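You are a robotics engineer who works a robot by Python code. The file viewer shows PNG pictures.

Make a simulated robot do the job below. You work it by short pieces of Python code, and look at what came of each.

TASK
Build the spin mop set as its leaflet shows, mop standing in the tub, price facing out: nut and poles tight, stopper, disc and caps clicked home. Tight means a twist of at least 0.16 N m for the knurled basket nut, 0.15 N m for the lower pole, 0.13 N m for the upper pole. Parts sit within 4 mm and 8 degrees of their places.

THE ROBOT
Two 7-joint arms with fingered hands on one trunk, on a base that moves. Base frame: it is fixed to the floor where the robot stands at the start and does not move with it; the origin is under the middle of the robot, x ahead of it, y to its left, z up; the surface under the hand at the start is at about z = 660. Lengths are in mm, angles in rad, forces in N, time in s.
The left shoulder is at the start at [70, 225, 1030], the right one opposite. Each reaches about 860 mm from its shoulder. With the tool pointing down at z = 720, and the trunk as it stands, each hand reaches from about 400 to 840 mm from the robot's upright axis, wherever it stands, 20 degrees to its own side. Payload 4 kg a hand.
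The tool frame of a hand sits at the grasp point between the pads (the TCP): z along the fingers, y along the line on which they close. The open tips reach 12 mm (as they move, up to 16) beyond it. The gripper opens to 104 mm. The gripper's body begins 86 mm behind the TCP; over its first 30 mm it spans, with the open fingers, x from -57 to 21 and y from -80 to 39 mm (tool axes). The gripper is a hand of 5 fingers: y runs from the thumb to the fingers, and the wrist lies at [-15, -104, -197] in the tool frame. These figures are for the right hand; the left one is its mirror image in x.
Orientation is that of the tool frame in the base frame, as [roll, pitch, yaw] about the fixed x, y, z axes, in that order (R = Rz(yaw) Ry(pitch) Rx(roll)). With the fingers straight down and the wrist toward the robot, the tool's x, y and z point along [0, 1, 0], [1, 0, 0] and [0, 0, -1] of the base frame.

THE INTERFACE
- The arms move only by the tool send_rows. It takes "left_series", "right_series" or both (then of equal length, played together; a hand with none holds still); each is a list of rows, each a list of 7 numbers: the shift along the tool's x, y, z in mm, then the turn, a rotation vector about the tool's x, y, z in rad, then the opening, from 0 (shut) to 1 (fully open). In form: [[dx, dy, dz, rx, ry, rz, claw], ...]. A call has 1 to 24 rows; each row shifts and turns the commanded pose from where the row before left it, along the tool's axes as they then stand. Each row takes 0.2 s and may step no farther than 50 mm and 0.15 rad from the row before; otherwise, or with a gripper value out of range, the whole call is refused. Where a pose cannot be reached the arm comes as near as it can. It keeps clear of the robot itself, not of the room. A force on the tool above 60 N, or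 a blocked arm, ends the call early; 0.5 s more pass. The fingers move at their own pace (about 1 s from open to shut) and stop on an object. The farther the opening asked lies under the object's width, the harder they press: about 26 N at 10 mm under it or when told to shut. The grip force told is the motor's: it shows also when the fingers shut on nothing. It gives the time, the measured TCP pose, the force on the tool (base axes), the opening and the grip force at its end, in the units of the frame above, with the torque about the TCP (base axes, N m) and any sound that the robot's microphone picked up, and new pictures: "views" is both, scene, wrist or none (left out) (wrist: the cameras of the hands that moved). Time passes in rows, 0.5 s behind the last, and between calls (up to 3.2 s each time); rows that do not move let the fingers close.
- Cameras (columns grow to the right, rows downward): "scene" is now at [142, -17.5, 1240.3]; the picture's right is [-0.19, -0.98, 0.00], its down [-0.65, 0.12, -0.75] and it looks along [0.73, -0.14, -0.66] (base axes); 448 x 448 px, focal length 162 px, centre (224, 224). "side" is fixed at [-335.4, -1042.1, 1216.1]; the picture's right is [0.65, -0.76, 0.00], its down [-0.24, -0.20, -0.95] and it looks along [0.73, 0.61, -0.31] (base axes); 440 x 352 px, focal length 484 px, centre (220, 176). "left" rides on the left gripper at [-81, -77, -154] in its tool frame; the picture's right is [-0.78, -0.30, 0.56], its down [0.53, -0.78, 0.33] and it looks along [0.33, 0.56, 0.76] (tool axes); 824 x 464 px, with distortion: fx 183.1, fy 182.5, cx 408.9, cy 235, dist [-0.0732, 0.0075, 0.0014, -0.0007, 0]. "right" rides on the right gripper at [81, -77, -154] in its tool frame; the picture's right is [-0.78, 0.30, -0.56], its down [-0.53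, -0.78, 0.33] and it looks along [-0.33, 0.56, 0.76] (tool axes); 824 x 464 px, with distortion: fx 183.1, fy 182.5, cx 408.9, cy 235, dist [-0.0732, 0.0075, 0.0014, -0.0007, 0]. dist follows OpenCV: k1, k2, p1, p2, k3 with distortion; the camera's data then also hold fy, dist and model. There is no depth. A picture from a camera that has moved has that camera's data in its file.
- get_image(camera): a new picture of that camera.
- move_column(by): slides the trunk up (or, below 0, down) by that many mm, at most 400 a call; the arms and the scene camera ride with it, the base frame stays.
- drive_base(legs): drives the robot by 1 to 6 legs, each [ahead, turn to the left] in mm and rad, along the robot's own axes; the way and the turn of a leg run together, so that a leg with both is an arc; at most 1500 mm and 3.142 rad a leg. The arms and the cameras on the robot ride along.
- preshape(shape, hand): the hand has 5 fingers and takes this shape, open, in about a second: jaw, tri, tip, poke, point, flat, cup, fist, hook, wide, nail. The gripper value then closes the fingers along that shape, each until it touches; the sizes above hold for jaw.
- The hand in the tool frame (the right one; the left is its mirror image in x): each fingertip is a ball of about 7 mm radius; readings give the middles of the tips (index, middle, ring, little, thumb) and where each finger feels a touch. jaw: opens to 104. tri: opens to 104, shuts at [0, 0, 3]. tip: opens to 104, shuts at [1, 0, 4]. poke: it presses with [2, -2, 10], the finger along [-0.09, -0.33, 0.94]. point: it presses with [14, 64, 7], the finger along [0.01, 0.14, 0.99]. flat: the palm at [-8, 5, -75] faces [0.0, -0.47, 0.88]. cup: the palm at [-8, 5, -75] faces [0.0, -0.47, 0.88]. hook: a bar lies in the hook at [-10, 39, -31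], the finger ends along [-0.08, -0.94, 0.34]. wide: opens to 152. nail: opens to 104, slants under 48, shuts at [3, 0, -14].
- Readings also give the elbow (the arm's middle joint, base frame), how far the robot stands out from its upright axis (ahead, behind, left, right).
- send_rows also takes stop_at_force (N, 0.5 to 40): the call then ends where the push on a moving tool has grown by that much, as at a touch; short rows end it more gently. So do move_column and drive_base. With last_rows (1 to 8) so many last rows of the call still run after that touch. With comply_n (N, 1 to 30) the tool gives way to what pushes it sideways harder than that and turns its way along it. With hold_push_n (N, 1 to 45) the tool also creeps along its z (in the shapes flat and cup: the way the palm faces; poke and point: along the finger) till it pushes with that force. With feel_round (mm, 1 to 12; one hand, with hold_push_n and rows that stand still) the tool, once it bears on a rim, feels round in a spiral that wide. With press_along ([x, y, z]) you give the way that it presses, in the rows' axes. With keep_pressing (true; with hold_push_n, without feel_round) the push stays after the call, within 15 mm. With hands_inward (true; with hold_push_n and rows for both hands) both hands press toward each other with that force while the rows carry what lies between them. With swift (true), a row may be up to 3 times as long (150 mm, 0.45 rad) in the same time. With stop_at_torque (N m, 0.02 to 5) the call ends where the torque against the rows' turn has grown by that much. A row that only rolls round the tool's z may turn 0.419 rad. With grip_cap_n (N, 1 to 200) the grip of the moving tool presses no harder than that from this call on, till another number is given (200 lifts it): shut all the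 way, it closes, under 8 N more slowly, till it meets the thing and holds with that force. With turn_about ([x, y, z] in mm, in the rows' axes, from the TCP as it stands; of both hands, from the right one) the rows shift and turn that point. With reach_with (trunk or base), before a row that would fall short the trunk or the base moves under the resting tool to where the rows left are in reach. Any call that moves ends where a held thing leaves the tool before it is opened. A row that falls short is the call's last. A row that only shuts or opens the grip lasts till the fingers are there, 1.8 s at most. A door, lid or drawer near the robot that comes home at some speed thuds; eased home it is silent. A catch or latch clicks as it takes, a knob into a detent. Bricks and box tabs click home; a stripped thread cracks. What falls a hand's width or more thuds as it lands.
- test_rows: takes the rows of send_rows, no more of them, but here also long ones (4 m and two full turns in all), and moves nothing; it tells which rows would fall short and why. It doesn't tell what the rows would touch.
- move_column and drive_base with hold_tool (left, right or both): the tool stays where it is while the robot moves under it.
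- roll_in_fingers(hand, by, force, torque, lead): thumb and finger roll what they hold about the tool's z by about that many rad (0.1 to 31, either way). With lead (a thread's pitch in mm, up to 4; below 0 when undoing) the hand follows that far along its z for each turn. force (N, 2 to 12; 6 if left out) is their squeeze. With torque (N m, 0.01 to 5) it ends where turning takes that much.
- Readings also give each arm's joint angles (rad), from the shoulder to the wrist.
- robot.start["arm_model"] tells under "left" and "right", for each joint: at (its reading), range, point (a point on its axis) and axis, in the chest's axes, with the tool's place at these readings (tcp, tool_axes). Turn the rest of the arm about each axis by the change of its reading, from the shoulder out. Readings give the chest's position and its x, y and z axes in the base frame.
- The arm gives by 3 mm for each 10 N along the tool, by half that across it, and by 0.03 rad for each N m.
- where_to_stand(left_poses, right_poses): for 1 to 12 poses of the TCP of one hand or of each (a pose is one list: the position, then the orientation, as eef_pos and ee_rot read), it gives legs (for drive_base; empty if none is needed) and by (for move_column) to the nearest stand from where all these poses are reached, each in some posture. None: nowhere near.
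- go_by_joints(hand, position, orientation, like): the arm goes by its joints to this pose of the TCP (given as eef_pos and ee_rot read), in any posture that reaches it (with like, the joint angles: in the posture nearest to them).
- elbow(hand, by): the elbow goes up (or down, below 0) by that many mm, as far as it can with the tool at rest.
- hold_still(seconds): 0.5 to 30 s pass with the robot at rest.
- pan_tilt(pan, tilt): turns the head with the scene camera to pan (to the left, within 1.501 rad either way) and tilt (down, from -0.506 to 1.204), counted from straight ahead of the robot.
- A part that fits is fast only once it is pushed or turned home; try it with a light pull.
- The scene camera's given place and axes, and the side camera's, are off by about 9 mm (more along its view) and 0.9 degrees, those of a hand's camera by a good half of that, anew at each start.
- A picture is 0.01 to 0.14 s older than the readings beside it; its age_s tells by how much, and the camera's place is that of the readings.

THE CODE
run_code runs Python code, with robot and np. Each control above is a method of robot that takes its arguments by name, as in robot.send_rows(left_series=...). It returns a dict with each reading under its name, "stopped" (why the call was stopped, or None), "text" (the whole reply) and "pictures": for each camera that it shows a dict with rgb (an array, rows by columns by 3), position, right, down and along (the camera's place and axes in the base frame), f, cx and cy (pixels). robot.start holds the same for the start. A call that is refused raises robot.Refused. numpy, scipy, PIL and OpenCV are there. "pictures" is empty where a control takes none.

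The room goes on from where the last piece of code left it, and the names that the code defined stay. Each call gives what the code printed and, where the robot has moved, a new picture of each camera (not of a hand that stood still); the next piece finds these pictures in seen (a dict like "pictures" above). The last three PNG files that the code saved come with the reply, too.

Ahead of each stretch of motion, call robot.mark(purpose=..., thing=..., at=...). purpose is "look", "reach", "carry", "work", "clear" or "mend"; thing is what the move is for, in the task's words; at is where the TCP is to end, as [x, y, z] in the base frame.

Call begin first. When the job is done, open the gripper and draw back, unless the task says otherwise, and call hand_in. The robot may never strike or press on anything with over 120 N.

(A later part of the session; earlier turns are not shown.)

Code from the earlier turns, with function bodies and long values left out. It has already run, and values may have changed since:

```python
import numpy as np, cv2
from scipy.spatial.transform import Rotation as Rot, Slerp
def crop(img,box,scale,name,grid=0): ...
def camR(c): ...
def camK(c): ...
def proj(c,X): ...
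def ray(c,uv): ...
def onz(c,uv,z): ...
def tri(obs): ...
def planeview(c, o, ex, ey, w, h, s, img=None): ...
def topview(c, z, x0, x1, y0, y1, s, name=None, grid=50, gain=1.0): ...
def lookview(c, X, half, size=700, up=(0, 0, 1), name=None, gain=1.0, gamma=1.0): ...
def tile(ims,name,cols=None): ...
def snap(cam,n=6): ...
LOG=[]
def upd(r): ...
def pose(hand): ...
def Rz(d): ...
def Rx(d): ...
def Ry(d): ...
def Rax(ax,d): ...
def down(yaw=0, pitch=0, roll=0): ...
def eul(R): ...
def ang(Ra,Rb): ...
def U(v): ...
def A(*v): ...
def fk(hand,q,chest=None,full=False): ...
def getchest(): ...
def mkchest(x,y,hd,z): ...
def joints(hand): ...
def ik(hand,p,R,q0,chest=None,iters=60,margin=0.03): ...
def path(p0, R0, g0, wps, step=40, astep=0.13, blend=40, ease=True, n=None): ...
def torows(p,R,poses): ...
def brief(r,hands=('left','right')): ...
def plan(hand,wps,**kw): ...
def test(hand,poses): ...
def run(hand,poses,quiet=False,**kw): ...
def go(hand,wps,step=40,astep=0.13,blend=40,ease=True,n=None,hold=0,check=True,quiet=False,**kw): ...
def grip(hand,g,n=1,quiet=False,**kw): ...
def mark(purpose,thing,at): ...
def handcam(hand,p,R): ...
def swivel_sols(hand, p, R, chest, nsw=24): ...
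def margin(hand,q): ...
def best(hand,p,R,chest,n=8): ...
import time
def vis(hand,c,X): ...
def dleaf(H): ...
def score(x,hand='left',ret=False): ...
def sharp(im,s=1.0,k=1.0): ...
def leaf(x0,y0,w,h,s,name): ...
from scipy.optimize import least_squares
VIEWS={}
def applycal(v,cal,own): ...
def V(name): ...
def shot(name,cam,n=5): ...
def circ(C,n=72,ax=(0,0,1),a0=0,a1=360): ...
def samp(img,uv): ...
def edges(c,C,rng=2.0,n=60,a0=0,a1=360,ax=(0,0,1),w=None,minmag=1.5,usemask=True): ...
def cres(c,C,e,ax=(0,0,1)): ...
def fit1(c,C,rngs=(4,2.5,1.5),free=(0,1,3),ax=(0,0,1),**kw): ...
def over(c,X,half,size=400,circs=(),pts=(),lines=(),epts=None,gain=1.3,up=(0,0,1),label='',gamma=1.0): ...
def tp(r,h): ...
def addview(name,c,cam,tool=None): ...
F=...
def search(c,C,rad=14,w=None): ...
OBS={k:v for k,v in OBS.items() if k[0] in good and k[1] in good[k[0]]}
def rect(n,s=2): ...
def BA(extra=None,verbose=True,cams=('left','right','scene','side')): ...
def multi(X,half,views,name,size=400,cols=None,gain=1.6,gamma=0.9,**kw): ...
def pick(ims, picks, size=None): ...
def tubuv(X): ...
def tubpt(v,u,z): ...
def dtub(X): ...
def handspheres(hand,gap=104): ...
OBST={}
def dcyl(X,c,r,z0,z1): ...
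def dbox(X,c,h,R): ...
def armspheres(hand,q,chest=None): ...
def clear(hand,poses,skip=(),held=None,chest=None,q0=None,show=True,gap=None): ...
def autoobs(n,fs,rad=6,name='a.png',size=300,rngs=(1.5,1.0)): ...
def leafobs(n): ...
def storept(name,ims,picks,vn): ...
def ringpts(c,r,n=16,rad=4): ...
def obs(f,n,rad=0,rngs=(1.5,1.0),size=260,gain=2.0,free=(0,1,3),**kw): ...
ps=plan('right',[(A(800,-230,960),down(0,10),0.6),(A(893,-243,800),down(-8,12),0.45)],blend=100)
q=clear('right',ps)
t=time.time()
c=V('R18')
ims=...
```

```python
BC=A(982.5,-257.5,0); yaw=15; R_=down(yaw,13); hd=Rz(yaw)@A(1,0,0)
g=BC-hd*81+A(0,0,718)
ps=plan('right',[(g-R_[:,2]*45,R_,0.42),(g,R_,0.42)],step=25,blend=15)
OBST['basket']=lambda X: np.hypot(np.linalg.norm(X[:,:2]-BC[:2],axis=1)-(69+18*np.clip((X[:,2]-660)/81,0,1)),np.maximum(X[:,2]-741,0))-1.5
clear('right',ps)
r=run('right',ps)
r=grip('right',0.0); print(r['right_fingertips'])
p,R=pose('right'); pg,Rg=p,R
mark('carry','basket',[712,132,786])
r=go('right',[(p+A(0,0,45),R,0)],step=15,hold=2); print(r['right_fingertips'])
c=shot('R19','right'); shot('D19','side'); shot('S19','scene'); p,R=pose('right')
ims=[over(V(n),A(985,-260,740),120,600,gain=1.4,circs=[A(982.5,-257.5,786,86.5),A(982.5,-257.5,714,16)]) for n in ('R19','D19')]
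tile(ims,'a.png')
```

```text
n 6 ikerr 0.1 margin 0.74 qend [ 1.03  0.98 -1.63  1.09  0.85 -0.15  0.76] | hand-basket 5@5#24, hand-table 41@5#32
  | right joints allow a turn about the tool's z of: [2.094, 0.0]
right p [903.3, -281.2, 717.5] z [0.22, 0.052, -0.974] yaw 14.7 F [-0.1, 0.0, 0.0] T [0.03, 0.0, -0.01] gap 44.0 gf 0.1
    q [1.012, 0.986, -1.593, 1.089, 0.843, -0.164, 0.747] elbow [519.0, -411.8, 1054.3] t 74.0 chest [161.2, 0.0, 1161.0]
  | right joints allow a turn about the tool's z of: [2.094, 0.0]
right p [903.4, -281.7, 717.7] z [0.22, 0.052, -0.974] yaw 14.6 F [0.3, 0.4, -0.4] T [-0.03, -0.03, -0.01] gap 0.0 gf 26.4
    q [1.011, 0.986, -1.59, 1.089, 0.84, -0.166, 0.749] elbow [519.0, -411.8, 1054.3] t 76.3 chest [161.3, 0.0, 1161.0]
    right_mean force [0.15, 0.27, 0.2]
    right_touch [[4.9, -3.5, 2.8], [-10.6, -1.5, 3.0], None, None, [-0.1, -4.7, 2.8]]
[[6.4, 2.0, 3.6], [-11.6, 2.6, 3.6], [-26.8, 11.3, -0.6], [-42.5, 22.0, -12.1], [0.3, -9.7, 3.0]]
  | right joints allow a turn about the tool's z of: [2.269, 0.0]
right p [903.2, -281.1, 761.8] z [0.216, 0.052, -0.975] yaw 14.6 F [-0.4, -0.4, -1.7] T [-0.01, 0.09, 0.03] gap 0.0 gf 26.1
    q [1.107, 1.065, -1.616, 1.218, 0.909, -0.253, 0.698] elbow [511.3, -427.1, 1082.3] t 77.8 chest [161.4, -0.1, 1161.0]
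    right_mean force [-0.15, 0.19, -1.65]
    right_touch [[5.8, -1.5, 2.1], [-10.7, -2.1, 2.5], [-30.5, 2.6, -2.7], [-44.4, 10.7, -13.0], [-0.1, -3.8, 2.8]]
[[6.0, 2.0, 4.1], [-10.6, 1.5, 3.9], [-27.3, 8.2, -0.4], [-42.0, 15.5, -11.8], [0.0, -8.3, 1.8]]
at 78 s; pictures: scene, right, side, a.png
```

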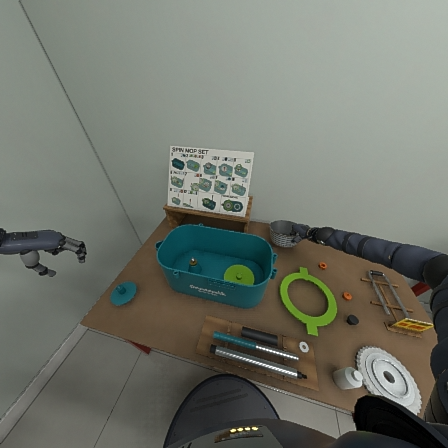

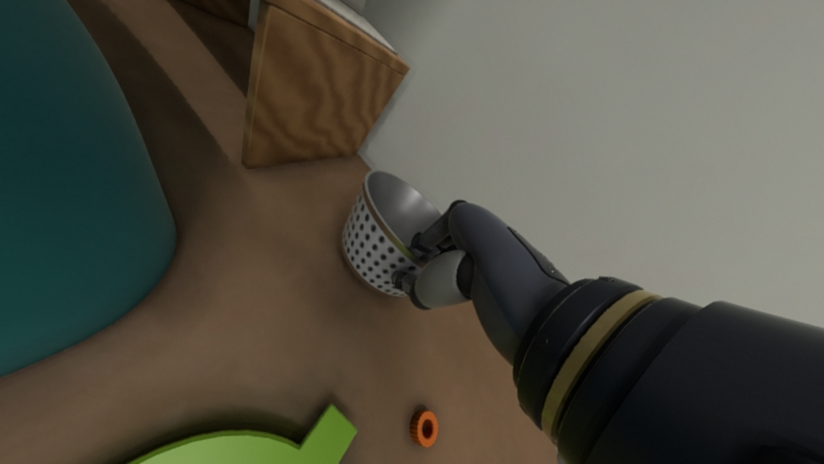

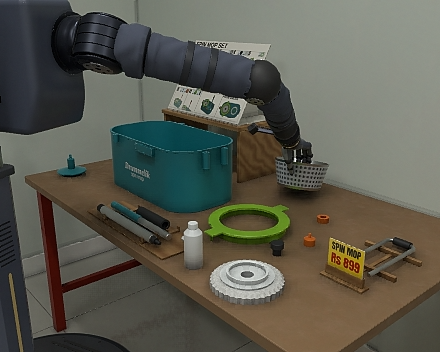

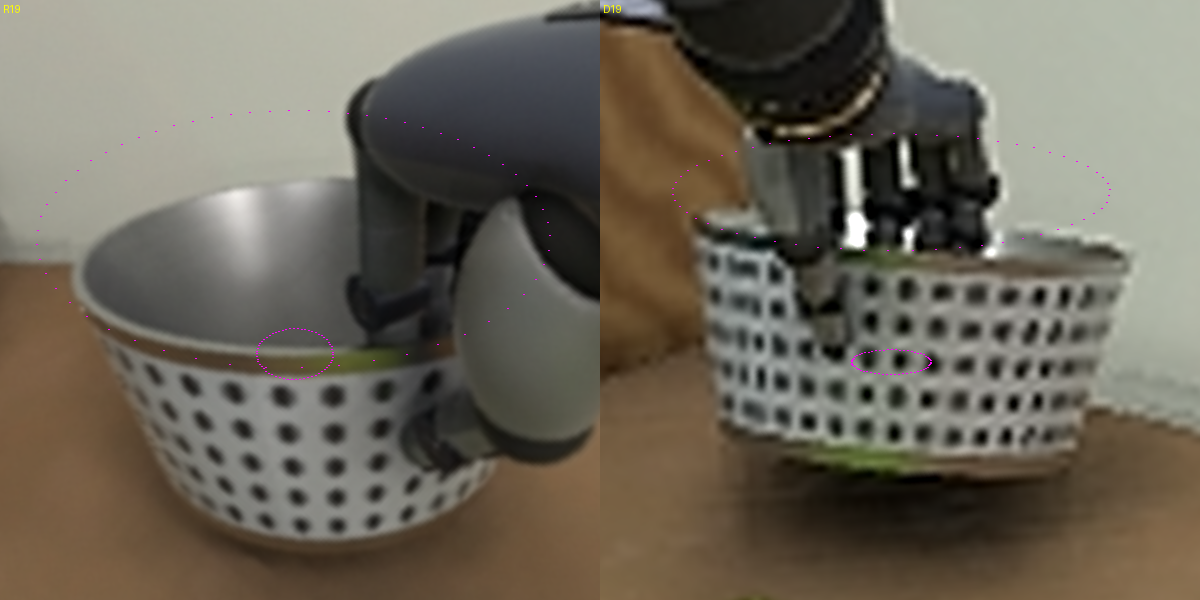

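```python
def fit5(views,C,ax,rngs=(3,2,1.2),kws={},prior=None,fixr=True):
    C=np.array(C,float); ax=U(ax); e1=U(np.cross(ax,[0.3,1,0.1])); e2=np.cross(ax,e1); x=np.r_[C[:3],0,0]
    un=lambda x:(np.r_[x[:3],C[3]],U(ax+e1*x[3]/100+e2*x[4]/100))
    for rg in rngs:
        D,a=un(x); E={n:edges(V(n),D,rg*(1 if VIEWS[n]['cam'] in('left','right') else 0.7),ax=a,**kws.get(n,kws.get('*',{}))) for n in views}; cs={n:V(n) for n in views}
        def f(x):
            D,a=un(x); r=[cres(cs[n],D,E[n],a)*(1 if VIEWS[n]['cam'] in('left','right') else 0.7) for n in views if len(E[n])]
            if prior: r.append(prior(D,a))
            return np.concatenate(r)
        o=least_squares(f,x,loss='cauchy',f_scale=0.3); x=o.x
    D,a=un(x); print('fit5',D,np.round(a,3).tolist(),'tilt %.1f'%np.degrees(np.arccos(abs(a[2]))),{n:(len(E[n]),round(float(np.median(np.abs(cres(cs[n],D,E[n],a)))),2)) for n in views if len(E[n])})
    return D,a,E
c0=Rg.T@(A(982.5,-257.5,741)-pg); a0=Rg.T@A(0,0,1)
piv=A(0,-2,3); Rdr=Rx(14); c1=piv+Rdr@(c0-piv); a1=Rdr@a0
p,R=pose('right'); print(p+R@c1,R@a1)
D,a,E=fit5(['R19','S19'],np.r_[p+R@c1,84.5],R@a1,rngs=(4,2.5,1.2),kws={'*':dict(w=(1,1,1),minmag=15,usemask=False)})
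print(R.T@(D[:3]-p),R.T@a)
tile([over(V(n),D[:3]-30*a,120,500,gain=1.4,circs=[list(D)+[a],list(D[:3]-81*a)+[69,a]],epts=E.get(n)) for n in ('R19','D19','S19')],'a.png')
```

```text
[ 986.2  -256.09  763.66] [0.24 0.06 0.97]
fit5 [ 988.95 -261.64  760.57   84.5 ] [0.157, 0.009, 0.988] tilt 9.0 {'R19': (33, 0.2), 'S19': (30, 0.41)}
[-2.63 85.42 20.7 ] [-0.03  0.37 -0.93]
at 78 s; pictures: a.png
```

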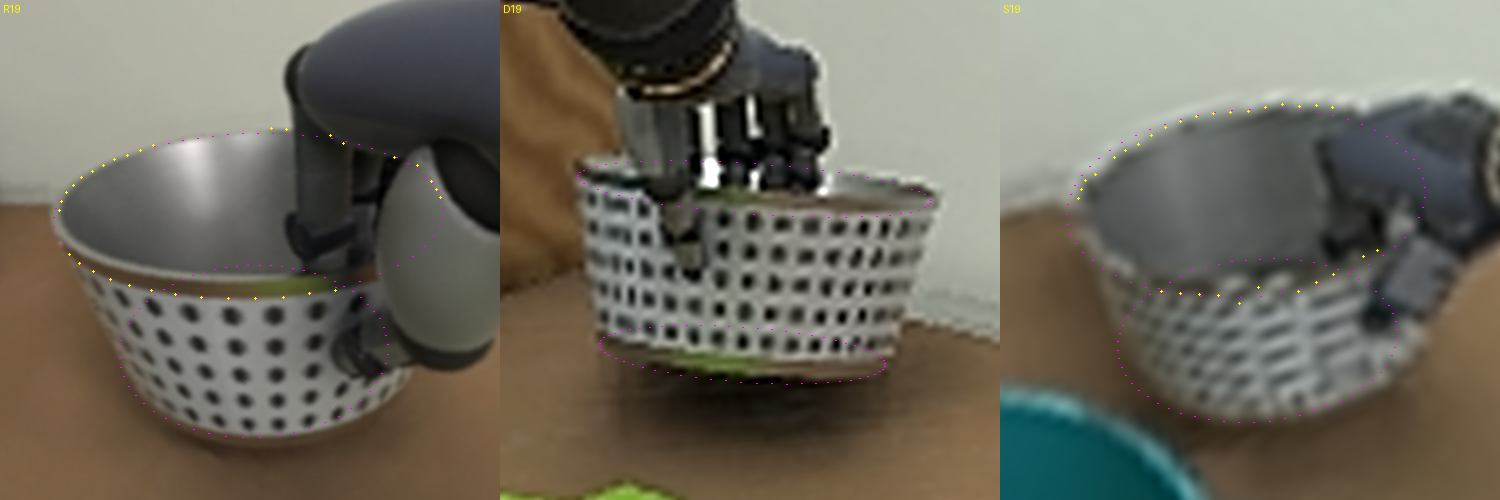

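```python
D,a,E=fit5(['R19','S19'],np.r_[p+R@c1+A(0,0,2),84.5],R@a1,rngs=(2,1.5,1.0),kws={'*':dict(w=(1,1,1),minmag=15,usemask=False)})
print(R.T@(D[:3]-p),R.T@a)
tile([over(V(n),D[:3]-30*a,120,500,gain=1.4,circs=[list(D)+[a],list(D[:3]-81*a)+[69,a]],epts=E.get(n)) for n in ('R19','D19','S19')],'a.png')
```

```text
fit5 [ 976.25 -257.37  775.23   84.5 ] [0.239, 0.076, 0.968] tilt 14.5 {'R19': (13, 0.23), 'S19': (32, 0.18)}
[ 4.62 77.74  3.88] [ 0.01  0.46 -0.89]
at 78 s; pictures: a.png
```

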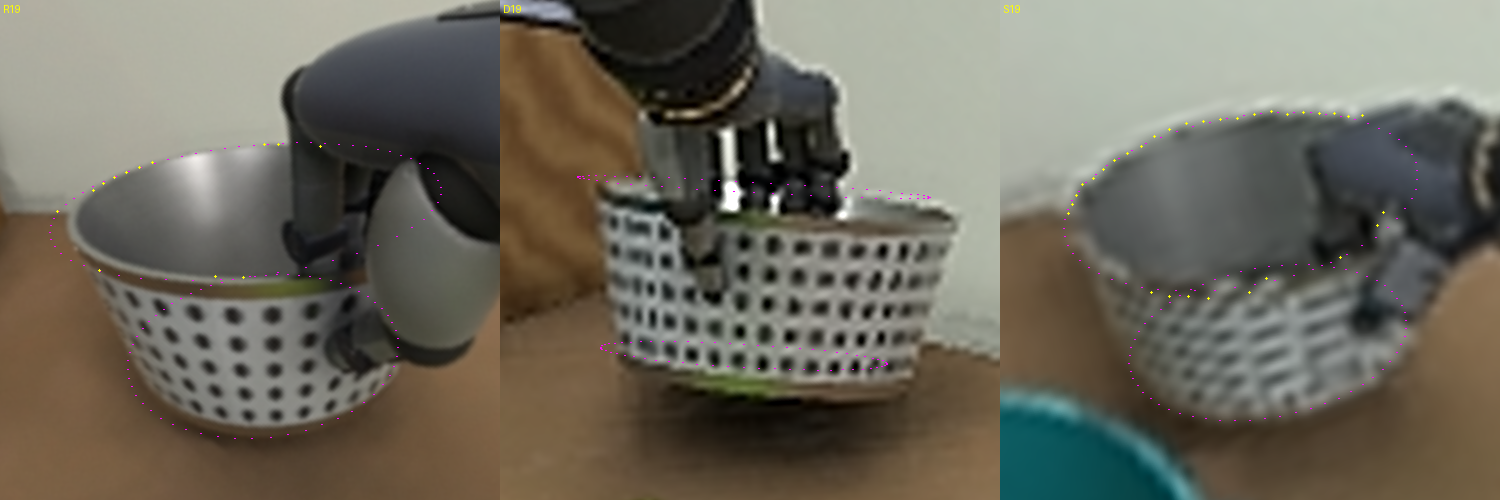

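```python
def cylpts(c,ax,r0,r1,h,n=14,m=3,rad=3):
    out=[]
    for t in np.linspace(0,1,m):
        out+= [list(x)+[rad] for x in circ(list(np.array(c)-U(ax)*h*t)+[r0+(r1-r0)*t],n,ax)]
    return np.array(out)
def toolfor(c_t,a_t,X,yaw,Rref=None,aw=(0,0,1)):
    # tool pose that puts tool-frame point c_t at X with tool-frame axis a_t along aw
    R0=down(yaw) if Rref is None else Rref; v=R0@U(a_t); w=np.cross(v,U(aw)); s=np.linalg.norm(w)
    R=(Rot.from_rotvec(w/s*np.arctan2(s,v@U(aw))).as_matrix() if s>1e-9 else np.eye(3))@R0
    return np.array(X,float)-R@np.array(c_t),R
SP=A(751.5,200.9,0); OBST.pop('basket')
held=cylpts(c1,a1,88,69,81)
w1=toolfor(c1,a1,A(930,-240,970),20); w2=toolfor(c1,a1,A(765,120,985),55); w3=toolfor(c1,a1,SP+A(0,0,868),62)
w25=toolfor(c1,a1,SP+A(0,-5,965),62)
ps=plan('right',[(w1[0],w1[1],0),(w25[0],w25[1],0),(w3[0],w3[1],0)],blend=50,step=34)
q=clear('right',ps,held=held,gap=10); print(test('right',ps))
clear('right',path(w3[0],w3[1],0,[(w3[0]-A(0,0,62),None,0.4)]),q0=q,held=held,skip=('spindle',))
```

```text
n 21 ikerr 0.0 margin 0.50 qend [ 1.03  0.72 -1.46  1.79  0.45 -0.4   0.75] | held-stand 4@10#30, held-leaflet 5@9#32, held-table 25@0#31, held-tub 30@20#4, held-holder 35@20#18
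every row is in reach
right fingertips at the last pose, as now bent (base frame): [[711.0, 130.0, 844.0], [726.0, 122.0, 844.0], [743.0, 117.0, 851.0], [756.0, 112.0, 864.0], [712.0, 118.0, 841.0]]
n 3 ikerr 0.0 margin 0.75 qend [ 0.89  0.66 -1.43  1.66  0.33 -0.3   0.74] | hand-tub 24@2#57, held-tub 24@2#4, held-holder 25@1#4, arm-tub 39@2#12, held-stopperT 40@2#38, hand-stopperT 50@2#32
at 78 s; pictures: scene, side
```

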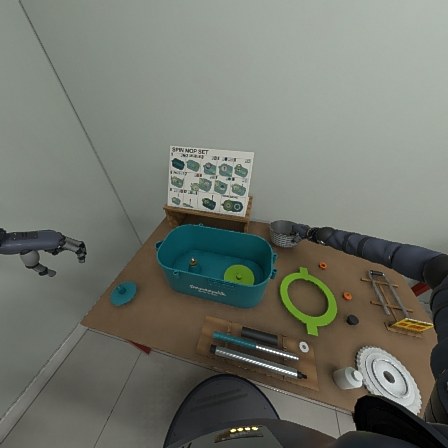

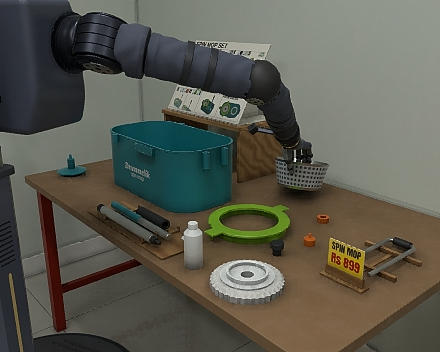

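```python
w0=toolfor(c1,a1,A(950,-265,900),15); w1=toolfor(c1,a1,A(810,-200,975),28)
ps=plan('right',[(w0[0],w0[1],0),(w1[0],w1[1],0),(w25[0],w25[1],0),(w3[0],w3[1],0)],blend=55,step=34)
q=clear('right',ps,held=held,gap=10); t_=test('right',ps); print(t_)
r=run('right',ps)
shot('R20','right'); shot('L20','left'); shot('S20','scene'); shot('D20','side'); p,R=pose('right')
I=[over(V(n),SP+A(0,0,840),120,700,gain=1.4,circs=[list(p+R@c1)+[86.5,R@a1],list(p+R@(c1-81*a1))+[69,R@a1]]) for n in ('R20','L20','S20','D20')]; tile(I,'a.png',2)
```

```text
n 22 ikerr 0.1 margin 0.31 qend [ 0.89  0.7  -1.28  1.79  0.58 -0.45  0.51] | held-table 26@0#31, held-tub 30@21#4, held-holder 35@21#18, held-stand 48@11#30, held-leaflet 59@11#30
every row is in reach
right fingertips at the last pose, as now bent (base frame): [[711.0, 130.0, 844.0], [726.0, 122.0, 844.0], [743.0, 117.0, 851.0], [756.0, 112.0, 865.0], [712.0, 118.0, 841.0]]
  | right joints allow a turn about the tool's z of: [2.269, -0.349]
right p [714.5, 122.8, 845.3] z [0.22, 0.404, -0.888] yaw 62.5 F [0.4, 0.0, -2.1] T [-0.1, 0.1, 0.02] gap 0.0 gf 25.2
    q [0.923, 0.714, -1.318, 1.799, 0.562, -0.428, 0.548] elbow [541.6, -339.7, 1005.9] t 82.8 chest [161.2, -0.2, 1160.6]
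    right_touch [[7.0, -1.6, 3.1], [-11.8, -3.3, 2.2], [-27.7, 1.5, -2.4], [-42.6, 7.2, -13.6], [0.6, -4.8, 2.2]]
at 83 s; pictures: scene, right, side, a.png
```

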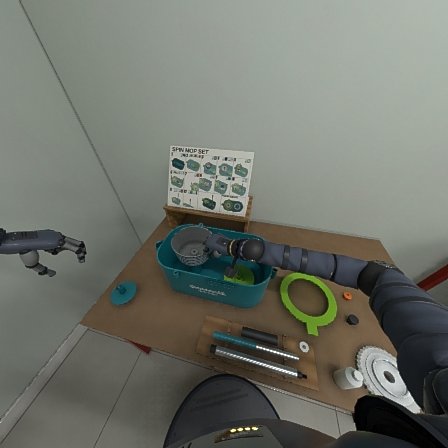

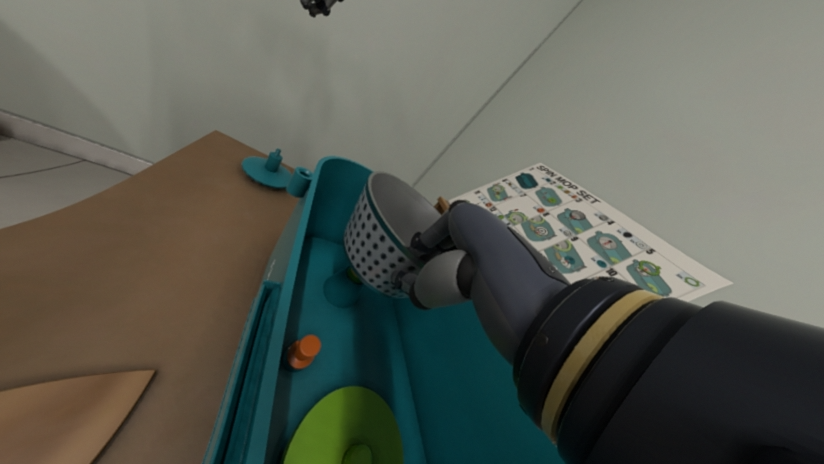

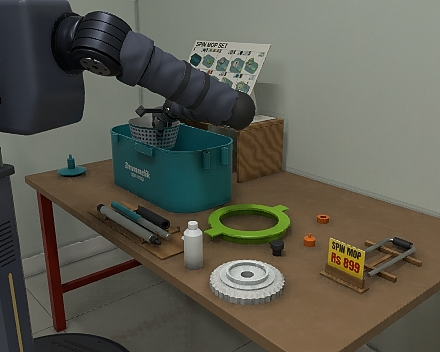

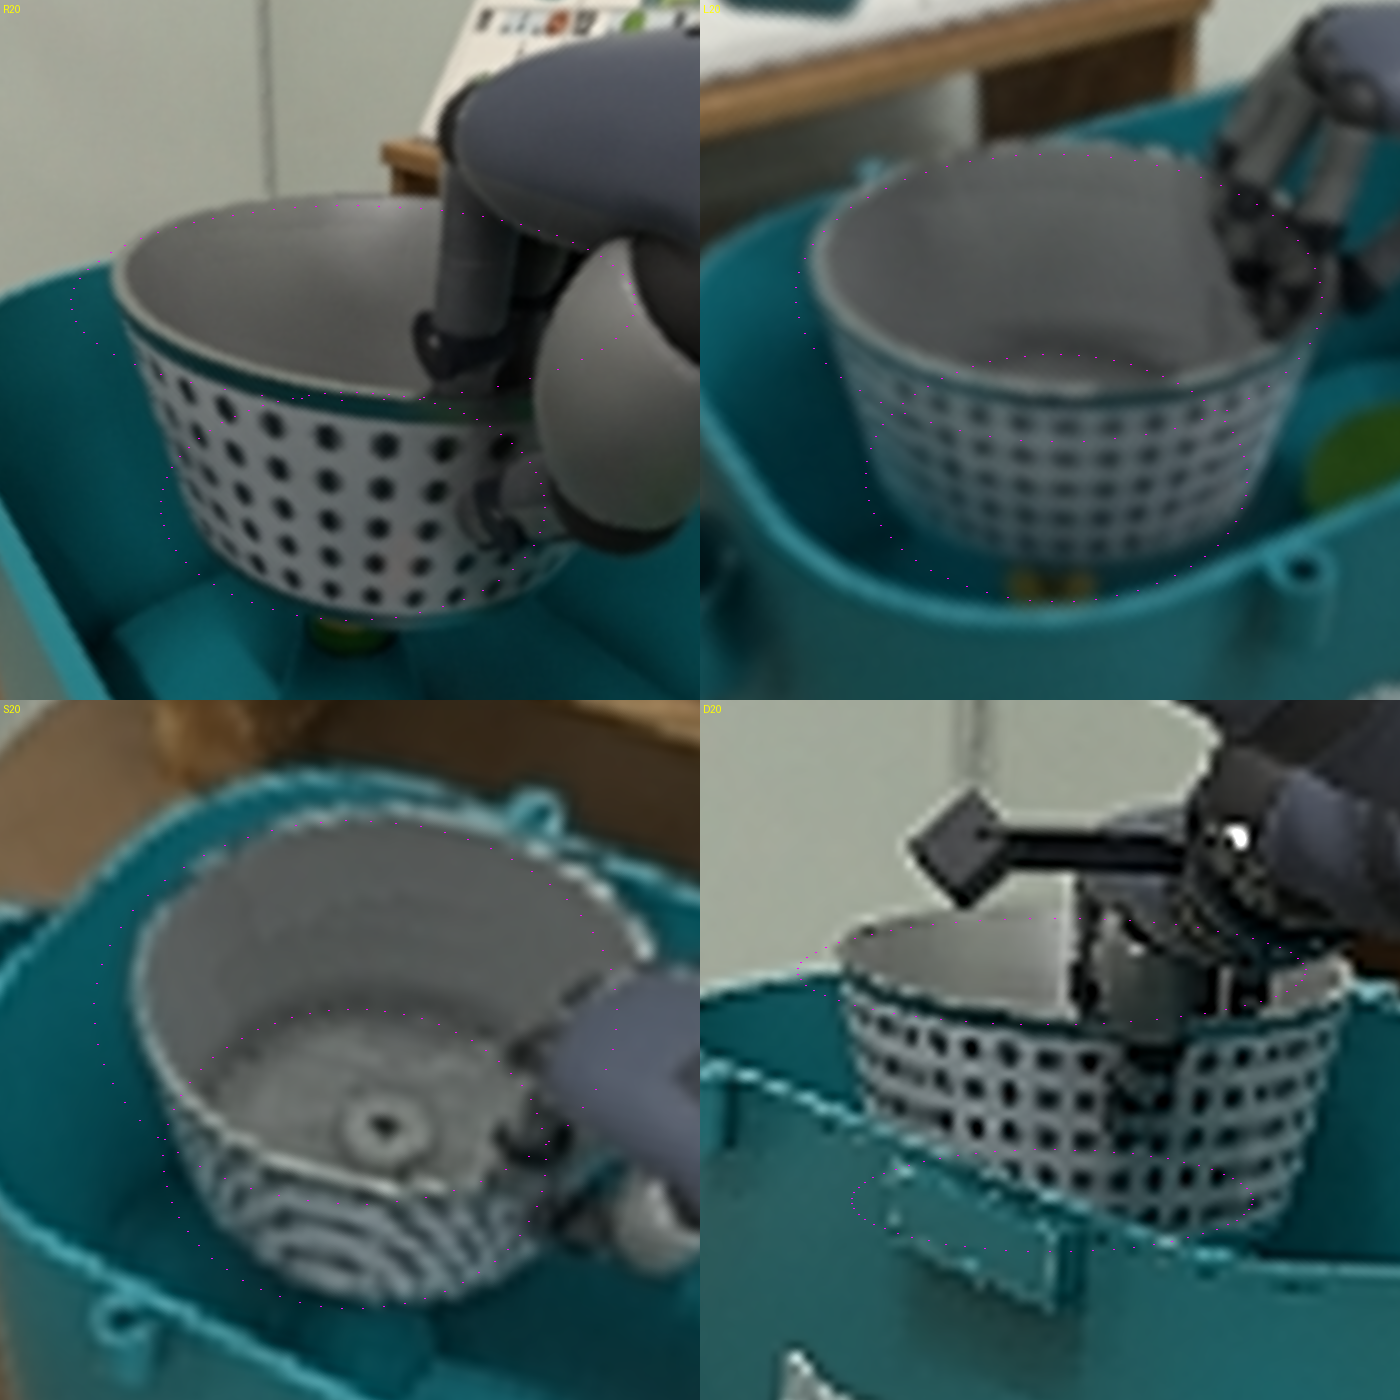

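```python
def raw(im,uv):
    v=im.v; return proj(V(im.name),v['position']+300*ray(v,uv))
def fitman(ims,names_,picks,C,ax,extra=None,show=True,freer=False):
    C=np.array(C,float); ax=U(ax); e1=U(np.cross(ax,[0.3,1,0.1])); e2=np.cross(ax,e1)
    un=lambda x:(np.r_[x[:3],x[5] if freer else C[3]],U(ax+e1*x[3]/100+e2*x[4]/100))
    def f(x):
        D,a=un(x); r=[cres(ims[i].v,D,np.array(pk,float),a)*np.linalg.norm(D[:3]-ims[i].v['position'])/ims[i].v['f'] for i,pk in picks.items()]
        if extra: r.append(np.atleast_1d(extra(D,a)))
        return np.concatenate(r)
    o=least_squares(f,np.r_[C[:3],0,0,C[3]],loss='soft_l1',f_scale=1.0); D,a=un(o.x)
    if show: print('fit',D,np.round(a,3).tolist(),'tilt %.1f'%np.degrees(np.arccos(abs(a[2]))),'rms mm %.2f'%np.sqrt(np.mean(f(o.x)**2)))
    return D,a
pk={0:[(118,272),(135,242),(180,218),(250,202),(330,196),(410,197),(130,305),(170,338),(230,366),(300,386),(370,397),(410,400)],
1:[(118,255),(135,207),(200,168),(330,141),(440,150),(135,310),(190,352),(280,380),(370,390),(470,380),(560,345)],
2:[(140,285),(160,210),(230,148),(330,112),(420,110),(510,133),(590,180),(645,245),(170,375),(230,435),(290,465),(350,481),(430,492)],
3:[(143,245),(170,228),(350,213),(180,283),(280,312),(350,323),(560,320),(625,300),(652,270)]}
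D,a=fitman(I,None,pk,np.r_[p+R@c1,86.5],R@a1)
print('hub pred',proj(I[2].v,D[:3]-72*a),'hole',D[:3]-81*a)
D,a=fitman(I,None,pk,np.r_[p+R@c1,86.5],R@a1,extra=lambda D,a:2*(proj(I[2].v,D[:3]-72*a)[0]-A(385,428))*240/700)
print('hub pred',proj(I[2].v,D[:3]-72*a),'hole',D[:3]-81*a)
D_,a_=fitman(I,None,{0:pk[0]},np.r_[p+R@c1,86.5],R@a1); print(D_[:3]-81*a_)
c2=R.T@(D[:3]-p); a2=R.T@a; print(c2,a2)
tile([over(V(n),SP+A(0,0,840),120,500,gain=1.4,circs=[list(D)+[a],list(D[:3]-81*a)+[69,a],list(D[:3]-72*a)+[16,a]]) for n in ('R20','L20','S20')],'a.png')
```

```text
fit [758.96 185.47 871.52  86.5 ] [0.022, -0.056, 0.998] tilt 3.5 rms mm 0.81
hub pred [[385.16 422.44]] hole [757.16 190.01 790.67]
fit [758.73 185.33 871.52  86.5 ] [0.024, -0.056, 0.998] tilt 3.5 rms mm 0.92
hub pred [[385.22 423.31]] hole [756.78 189.84 790.67]
fit [757.75 183.33 872.49  86.5 ] [0.024, -0.06, 0.998] tilt 3.7 rms mm 0.21
[755.77 188.15 791.66]
[-10.29  79.44  11.69] [-0.06  0.42 -0.9 ]
at 83 s; pictures: a.png
```

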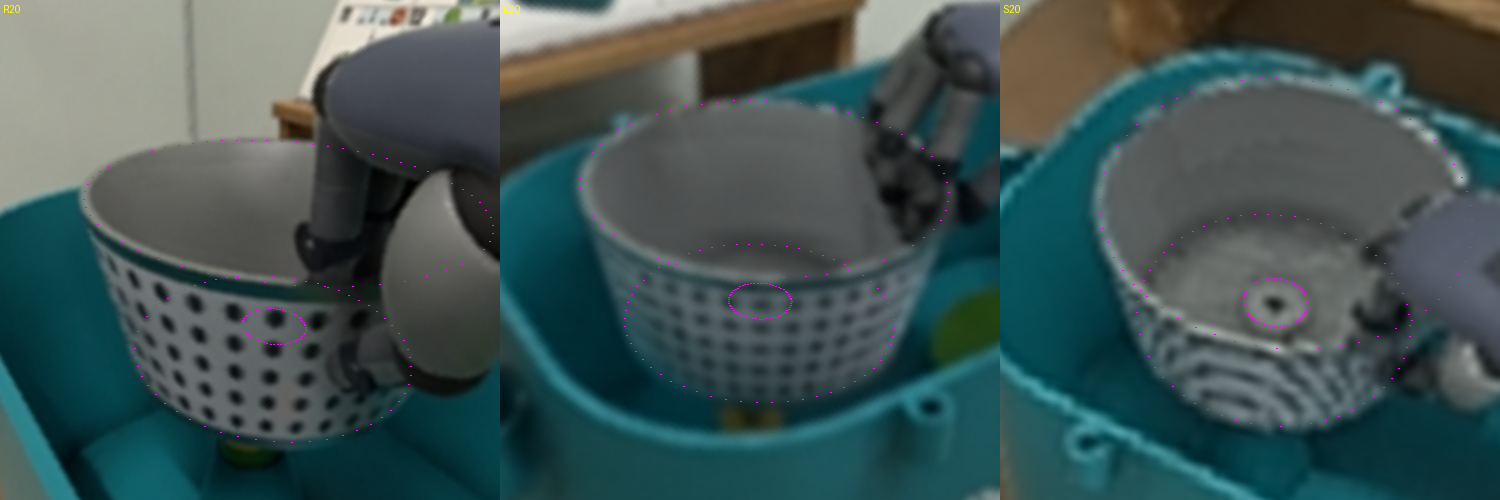

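```python
c2=c2+R.T@A(-0.5,-0.8,0.3); h2=c2-81*a2
w=toolfor(h2,a2,SP+A(0,0,772),0,Rref=R)
r=go('right',[(w[0],w[1],0)],step=8,quiet=True); p,R=pose('right'); print(p+R@h2,R@a2)
w=toolfor(h2,a2,SP+A(0,0,748),0,Rref=R)
r=go('right',[(w[0]+A(0,0,16),w[1],0),(w[0],w[1],0)],step=4,blend=2,ease=False,stop_at_force=2.5,hold=2)
shot('R21','right'); shot('L21','left'); shot('S21','scene'); p,R=pose('right')
I=[over(V(n),SP+A(0,0,800),120,520,gain=1.4,circs=[list(p+R@c2)+[86.5,R@a2],list(p+R@(c2-72*a2))+[16,R@a2]],pts=[SP+A(0,0,762)]) for n in ('R21','L21','S21')]; tile(I,'a.png')
```

```text
[752.14 201.18 772.3 ] [-0.  0.  1.]
  | right joints allow a turn about the tool's z of: [1.745, -5.236]
right p [707.9, 138.0, 806.4] z [0.243, 0.353, -0.904] yaw 63.8 F [-0.7, 0.0, -1.4] T [-0.09, 0.08, -0.03] gap 0.0 gf 26.0
    q [0.853, 0.628, -1.311, 1.731, 0.449, -0.463, 0.545] elbow [537.6, -312.8, 981.4] t 86.2 chest [161.4, -0.1, 1160.6]
    right_mean force [0.06, 0.24, -1.75]
    right_touch [[5.6, -2.1, 1.8], [-11.8, -2.7, 1.7], [-26.2, 6.0, -4.5], None, [-0.5, -5.1, 3.2]]
at 86 s; pictures: scene, right, side, a.png
```

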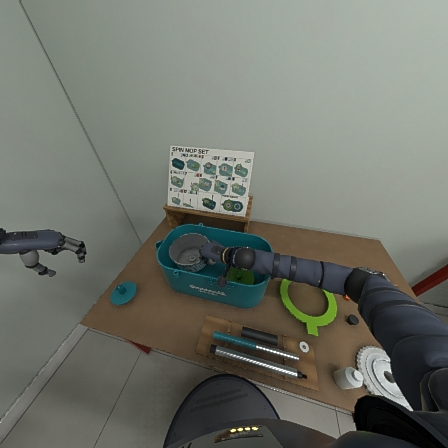

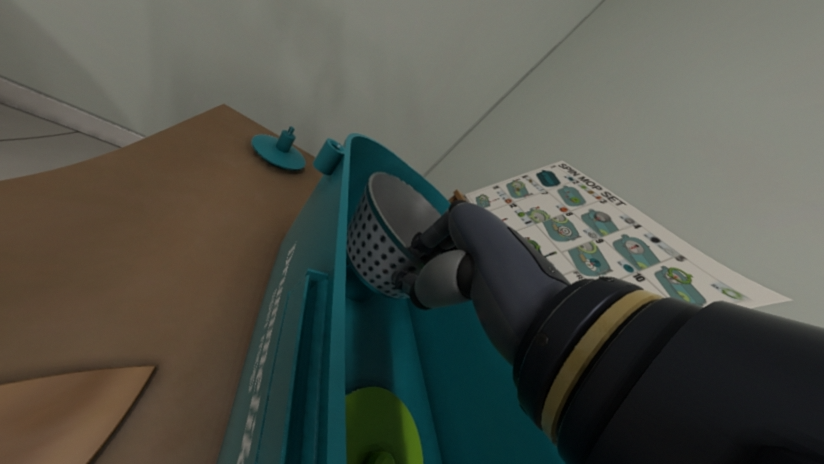

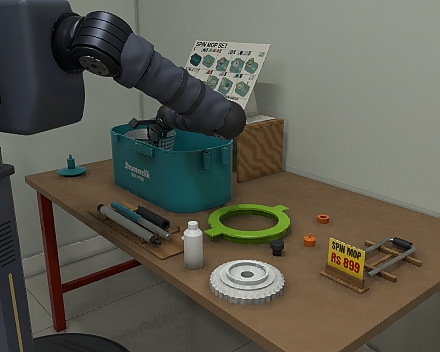

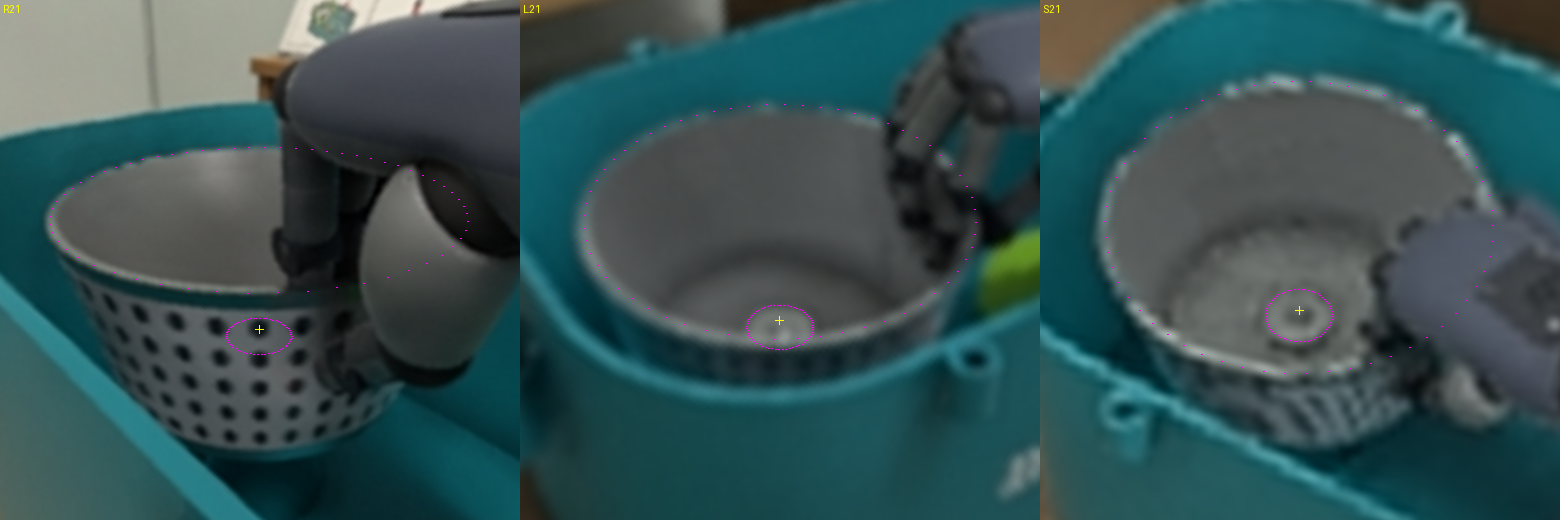

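```python
p,R=pose('right')
r=go('right',[(p-A(0,0,(p+R@h2)[2]-724.5),R,0)],step=5,ease=False,stop_at_force=3,hold=3)
shot('R22','right'); shot('L22','left'); shot('S22','scene'); p,R=pose('right'); print(p+R@h2)
I=[over(V(n),SP+A(0,0,780),120,520,gain=1.4,circs=[A(*SP[:2],808.3,86.5),A(*SP[:2],736.5,16)],pts=[SP+A(0,0,762)]) for n in ('R22','L22','S22')]; tile(I,'a.png')
```

```text
STOPPED: stopped in row 3 (right hand): the force on the tool changed by as much as was asked; the commanded pose now lies on the row's line, as far along as the tool got
  | right joints allow a turn about the tool's z of: [1.745, -5.236]
  | stopped in row 3 (right hand): the force on the tool changed by as much as was asked; the commanded pose now lies on the row's line, as far along as the tool got
right p [707.2, 139.2, 801.7] z [0.243, 0.353, -0.904] yaw 63.8 F [-0.4, -0.8, -1.5] T [-0.1, 0.05, -0.01] gap 0.0 gf 26.1
    q [0.845, 0.625, -1.309, 1.723, 0.443, -0.456, 0.543] elbow [542.1, -316.8, 978.6] t 87.3 chest [161.1, -0.2, 1160.6]
    right_touch [[5.7, -2.9, 2.3], [-12.1, -2.9, 2.3], [-26.9, 3.5, -3.9], None, [-0.1, -4.9, 3.2]]
[750.44 202.28 744.8 ]
at 87 s; pictures: scene, right, side, a.png
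```

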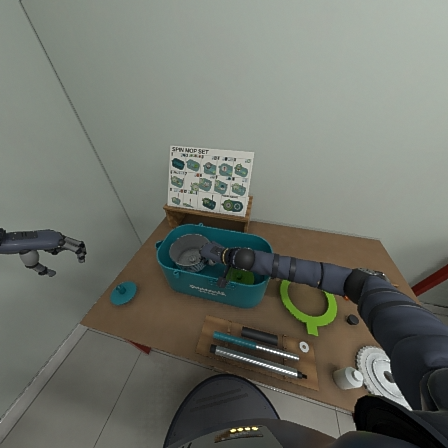

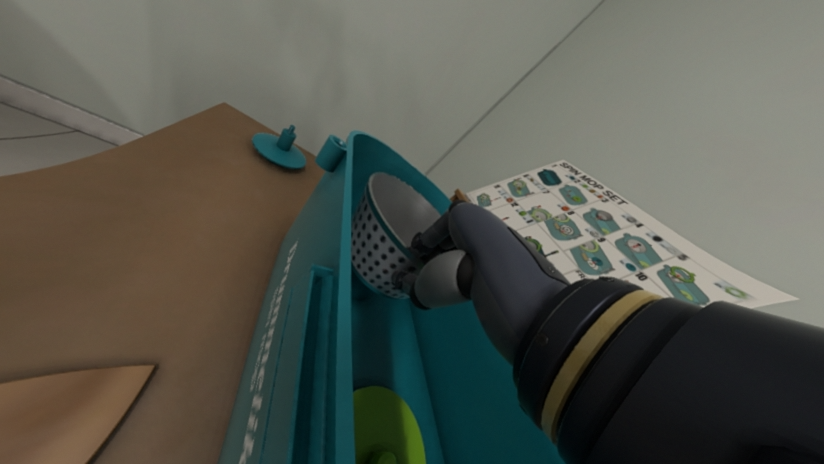

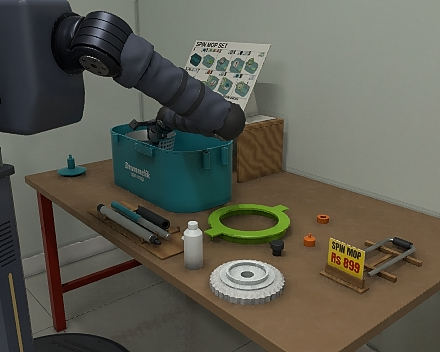

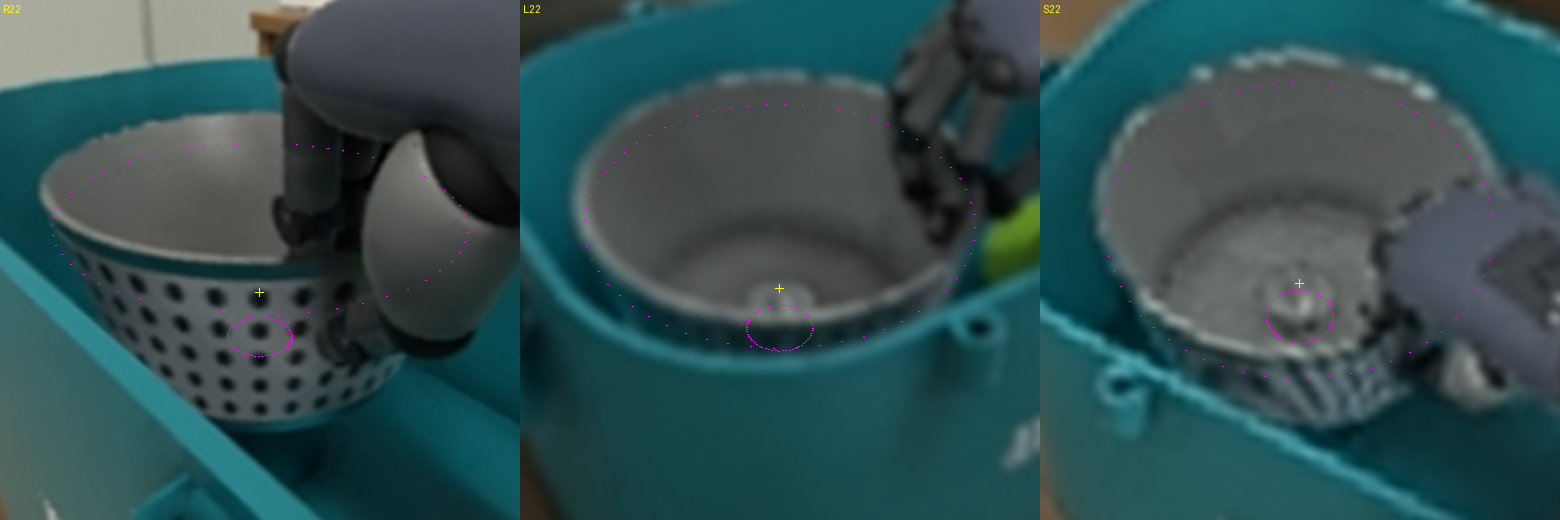

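```python
p,R=pose('right'); h=p+R@h2; d=A(751.6-h[0],200.9-h[1],0)
r=go('right',[(p+d-A(0,0,1),R,0),(p+d-A(0,0,h[2]-724.5),R,0)],step=3.5,blend=0.5,ease=False,stop_at_force=5,hold=3)
shot('R23','right'); shot('L23','left'); shot('S23','scene'); p,R=pose('right'); print(p+R@h2)
I=[over(V(n),SP+A(0,0,780),120,520,gain=1.4,circs=[A(*SP[:2],808.3,86.5),A(*SP[:2],736.5,16)],pts=[SP+A(0,0,762)]) for n in ('R23','L23','S23')]; tile(I,'a.png')
```

```text
STOPPED: stopped in row 3 (right hand): the force on the tool changed by as much as was asked; the commanded pose now lies on the row's line, as far along as the tool got
  | right joints allow a turn about the tool's z of: [1.745, -5.236]
  | stopped in row 3 (right hand): the force on the tool changed by as much as was asked; the commanded pose now lies on the row's line, as far along as the tool got
right p [708.9, 137.6, 799.7] z [0.243, 0.353, -0.904] yaw 63.8 F [-0.6, 0.2, -1.3] T [-0.12, 0.07, 0.03] gap 0.0 gf 26.1
    q [0.843, 0.625, -1.311, 1.716, 0.447, -0.447, 0.538] elbow [537.5, -314.9, 980.3] t 88.4 chest [161.3, -0.1, 1160.6]
    right_touch [[6.1, -2.2, 1.8], [-11.8, -2.7, 1.3], [-27.4, 1.7, -2.2], None, [-0.3, -5.3, 2.2]]
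[752.14 200.68 742.8 ]
at 88 s; pictures: scene, side, a.png
```

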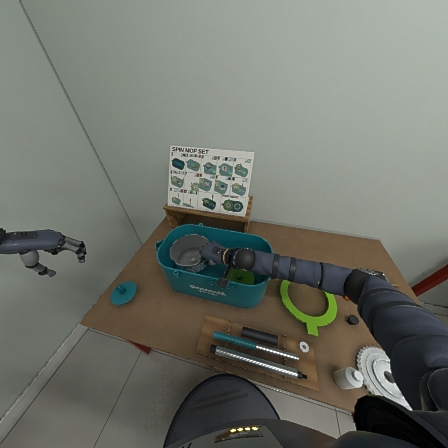

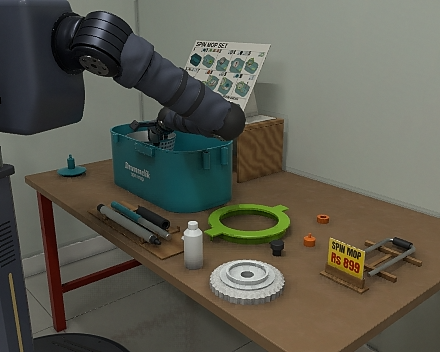

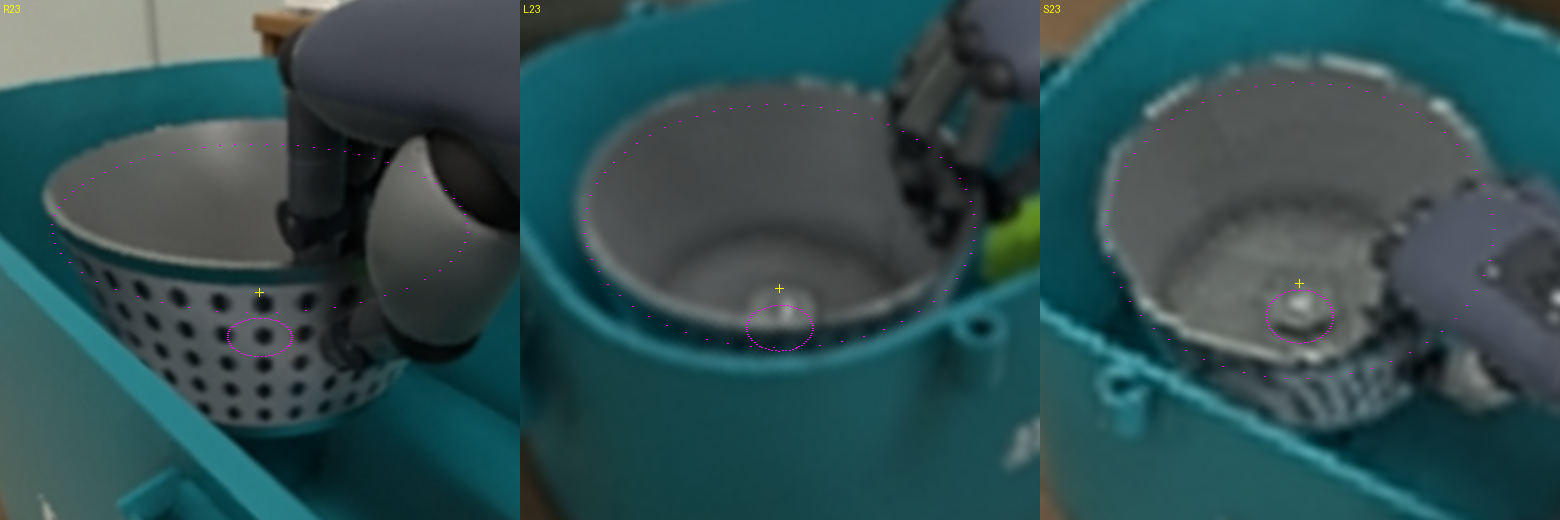

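```python
p,R=pose('right'); clear('right',[(p,R,0),(p-A(0,0,16),R,0)],held=cylpts(c2,a2,88,69,81),skip=('spindle',),gap=5)
print('cam in tub frame',tubuv(V('R23')['position']))
for r_ in LOG[-4:]: print(r_['right_eef_pos'],r_['right_contact_force'],r_['right_wrist_torque'])
shot('D23','side')
ims=[over(V('L14'),SP+A(0,0,735),35,500,gain=1.8,pts=[SP+A(0,0,z) for z in (717,727,735,743,750,762)]),over(V('L11'),SP+A(0,0,745),35,500,gain=1.8,pts=[SP+A(0,0,z) for z in (743,750,762)]),over(V('L15'),SP+A(0,0,735),35,500,gain=2.2,pts=[SP+A(0,0,z) for z in (717,727,735,743,750,762)]),
over(V('D23'),V('R23')['position'],120,500,gain=1.6),over(V('L23'),V('R23')['position'],120,500,gain=1.6),over(V('S23'),V('R23')['position'],120,500,gain=1.6)]
tile(ims,'a.png',3)
```

```text
n 2 ikerr 0.0 margin 0.80 qend [ 0.81  0.61 -1.31  1.68  0.41 -0.42  0.54] | held-tub 24@0#4, held-holder 25@0#4, hand-tub 32@1#57, held-stopperT 41@1#38, arm-tub 42@1#12
cam in tub frame [[-150.61  -59.59  903.33]]
[708.9, 138.1, 829.2] [-1.0, 0.6, -1.3] [-0.13, 0.08, -0.05]
[707.9, 138.0, 806.4] [-0.7, 0.0, -1.4] [-0.09, 0.08, -0.03]
[707.2, 139.2, 801.7] [-0.4, -0.8, -1.5] [-0.1, 0.05, -0.01]
[708.9, 137.6, 799.7] [-0.6, 0.2, -1.3] [-0.12, 0.07, 0.03]
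at 88 s; pictures: a.png
```

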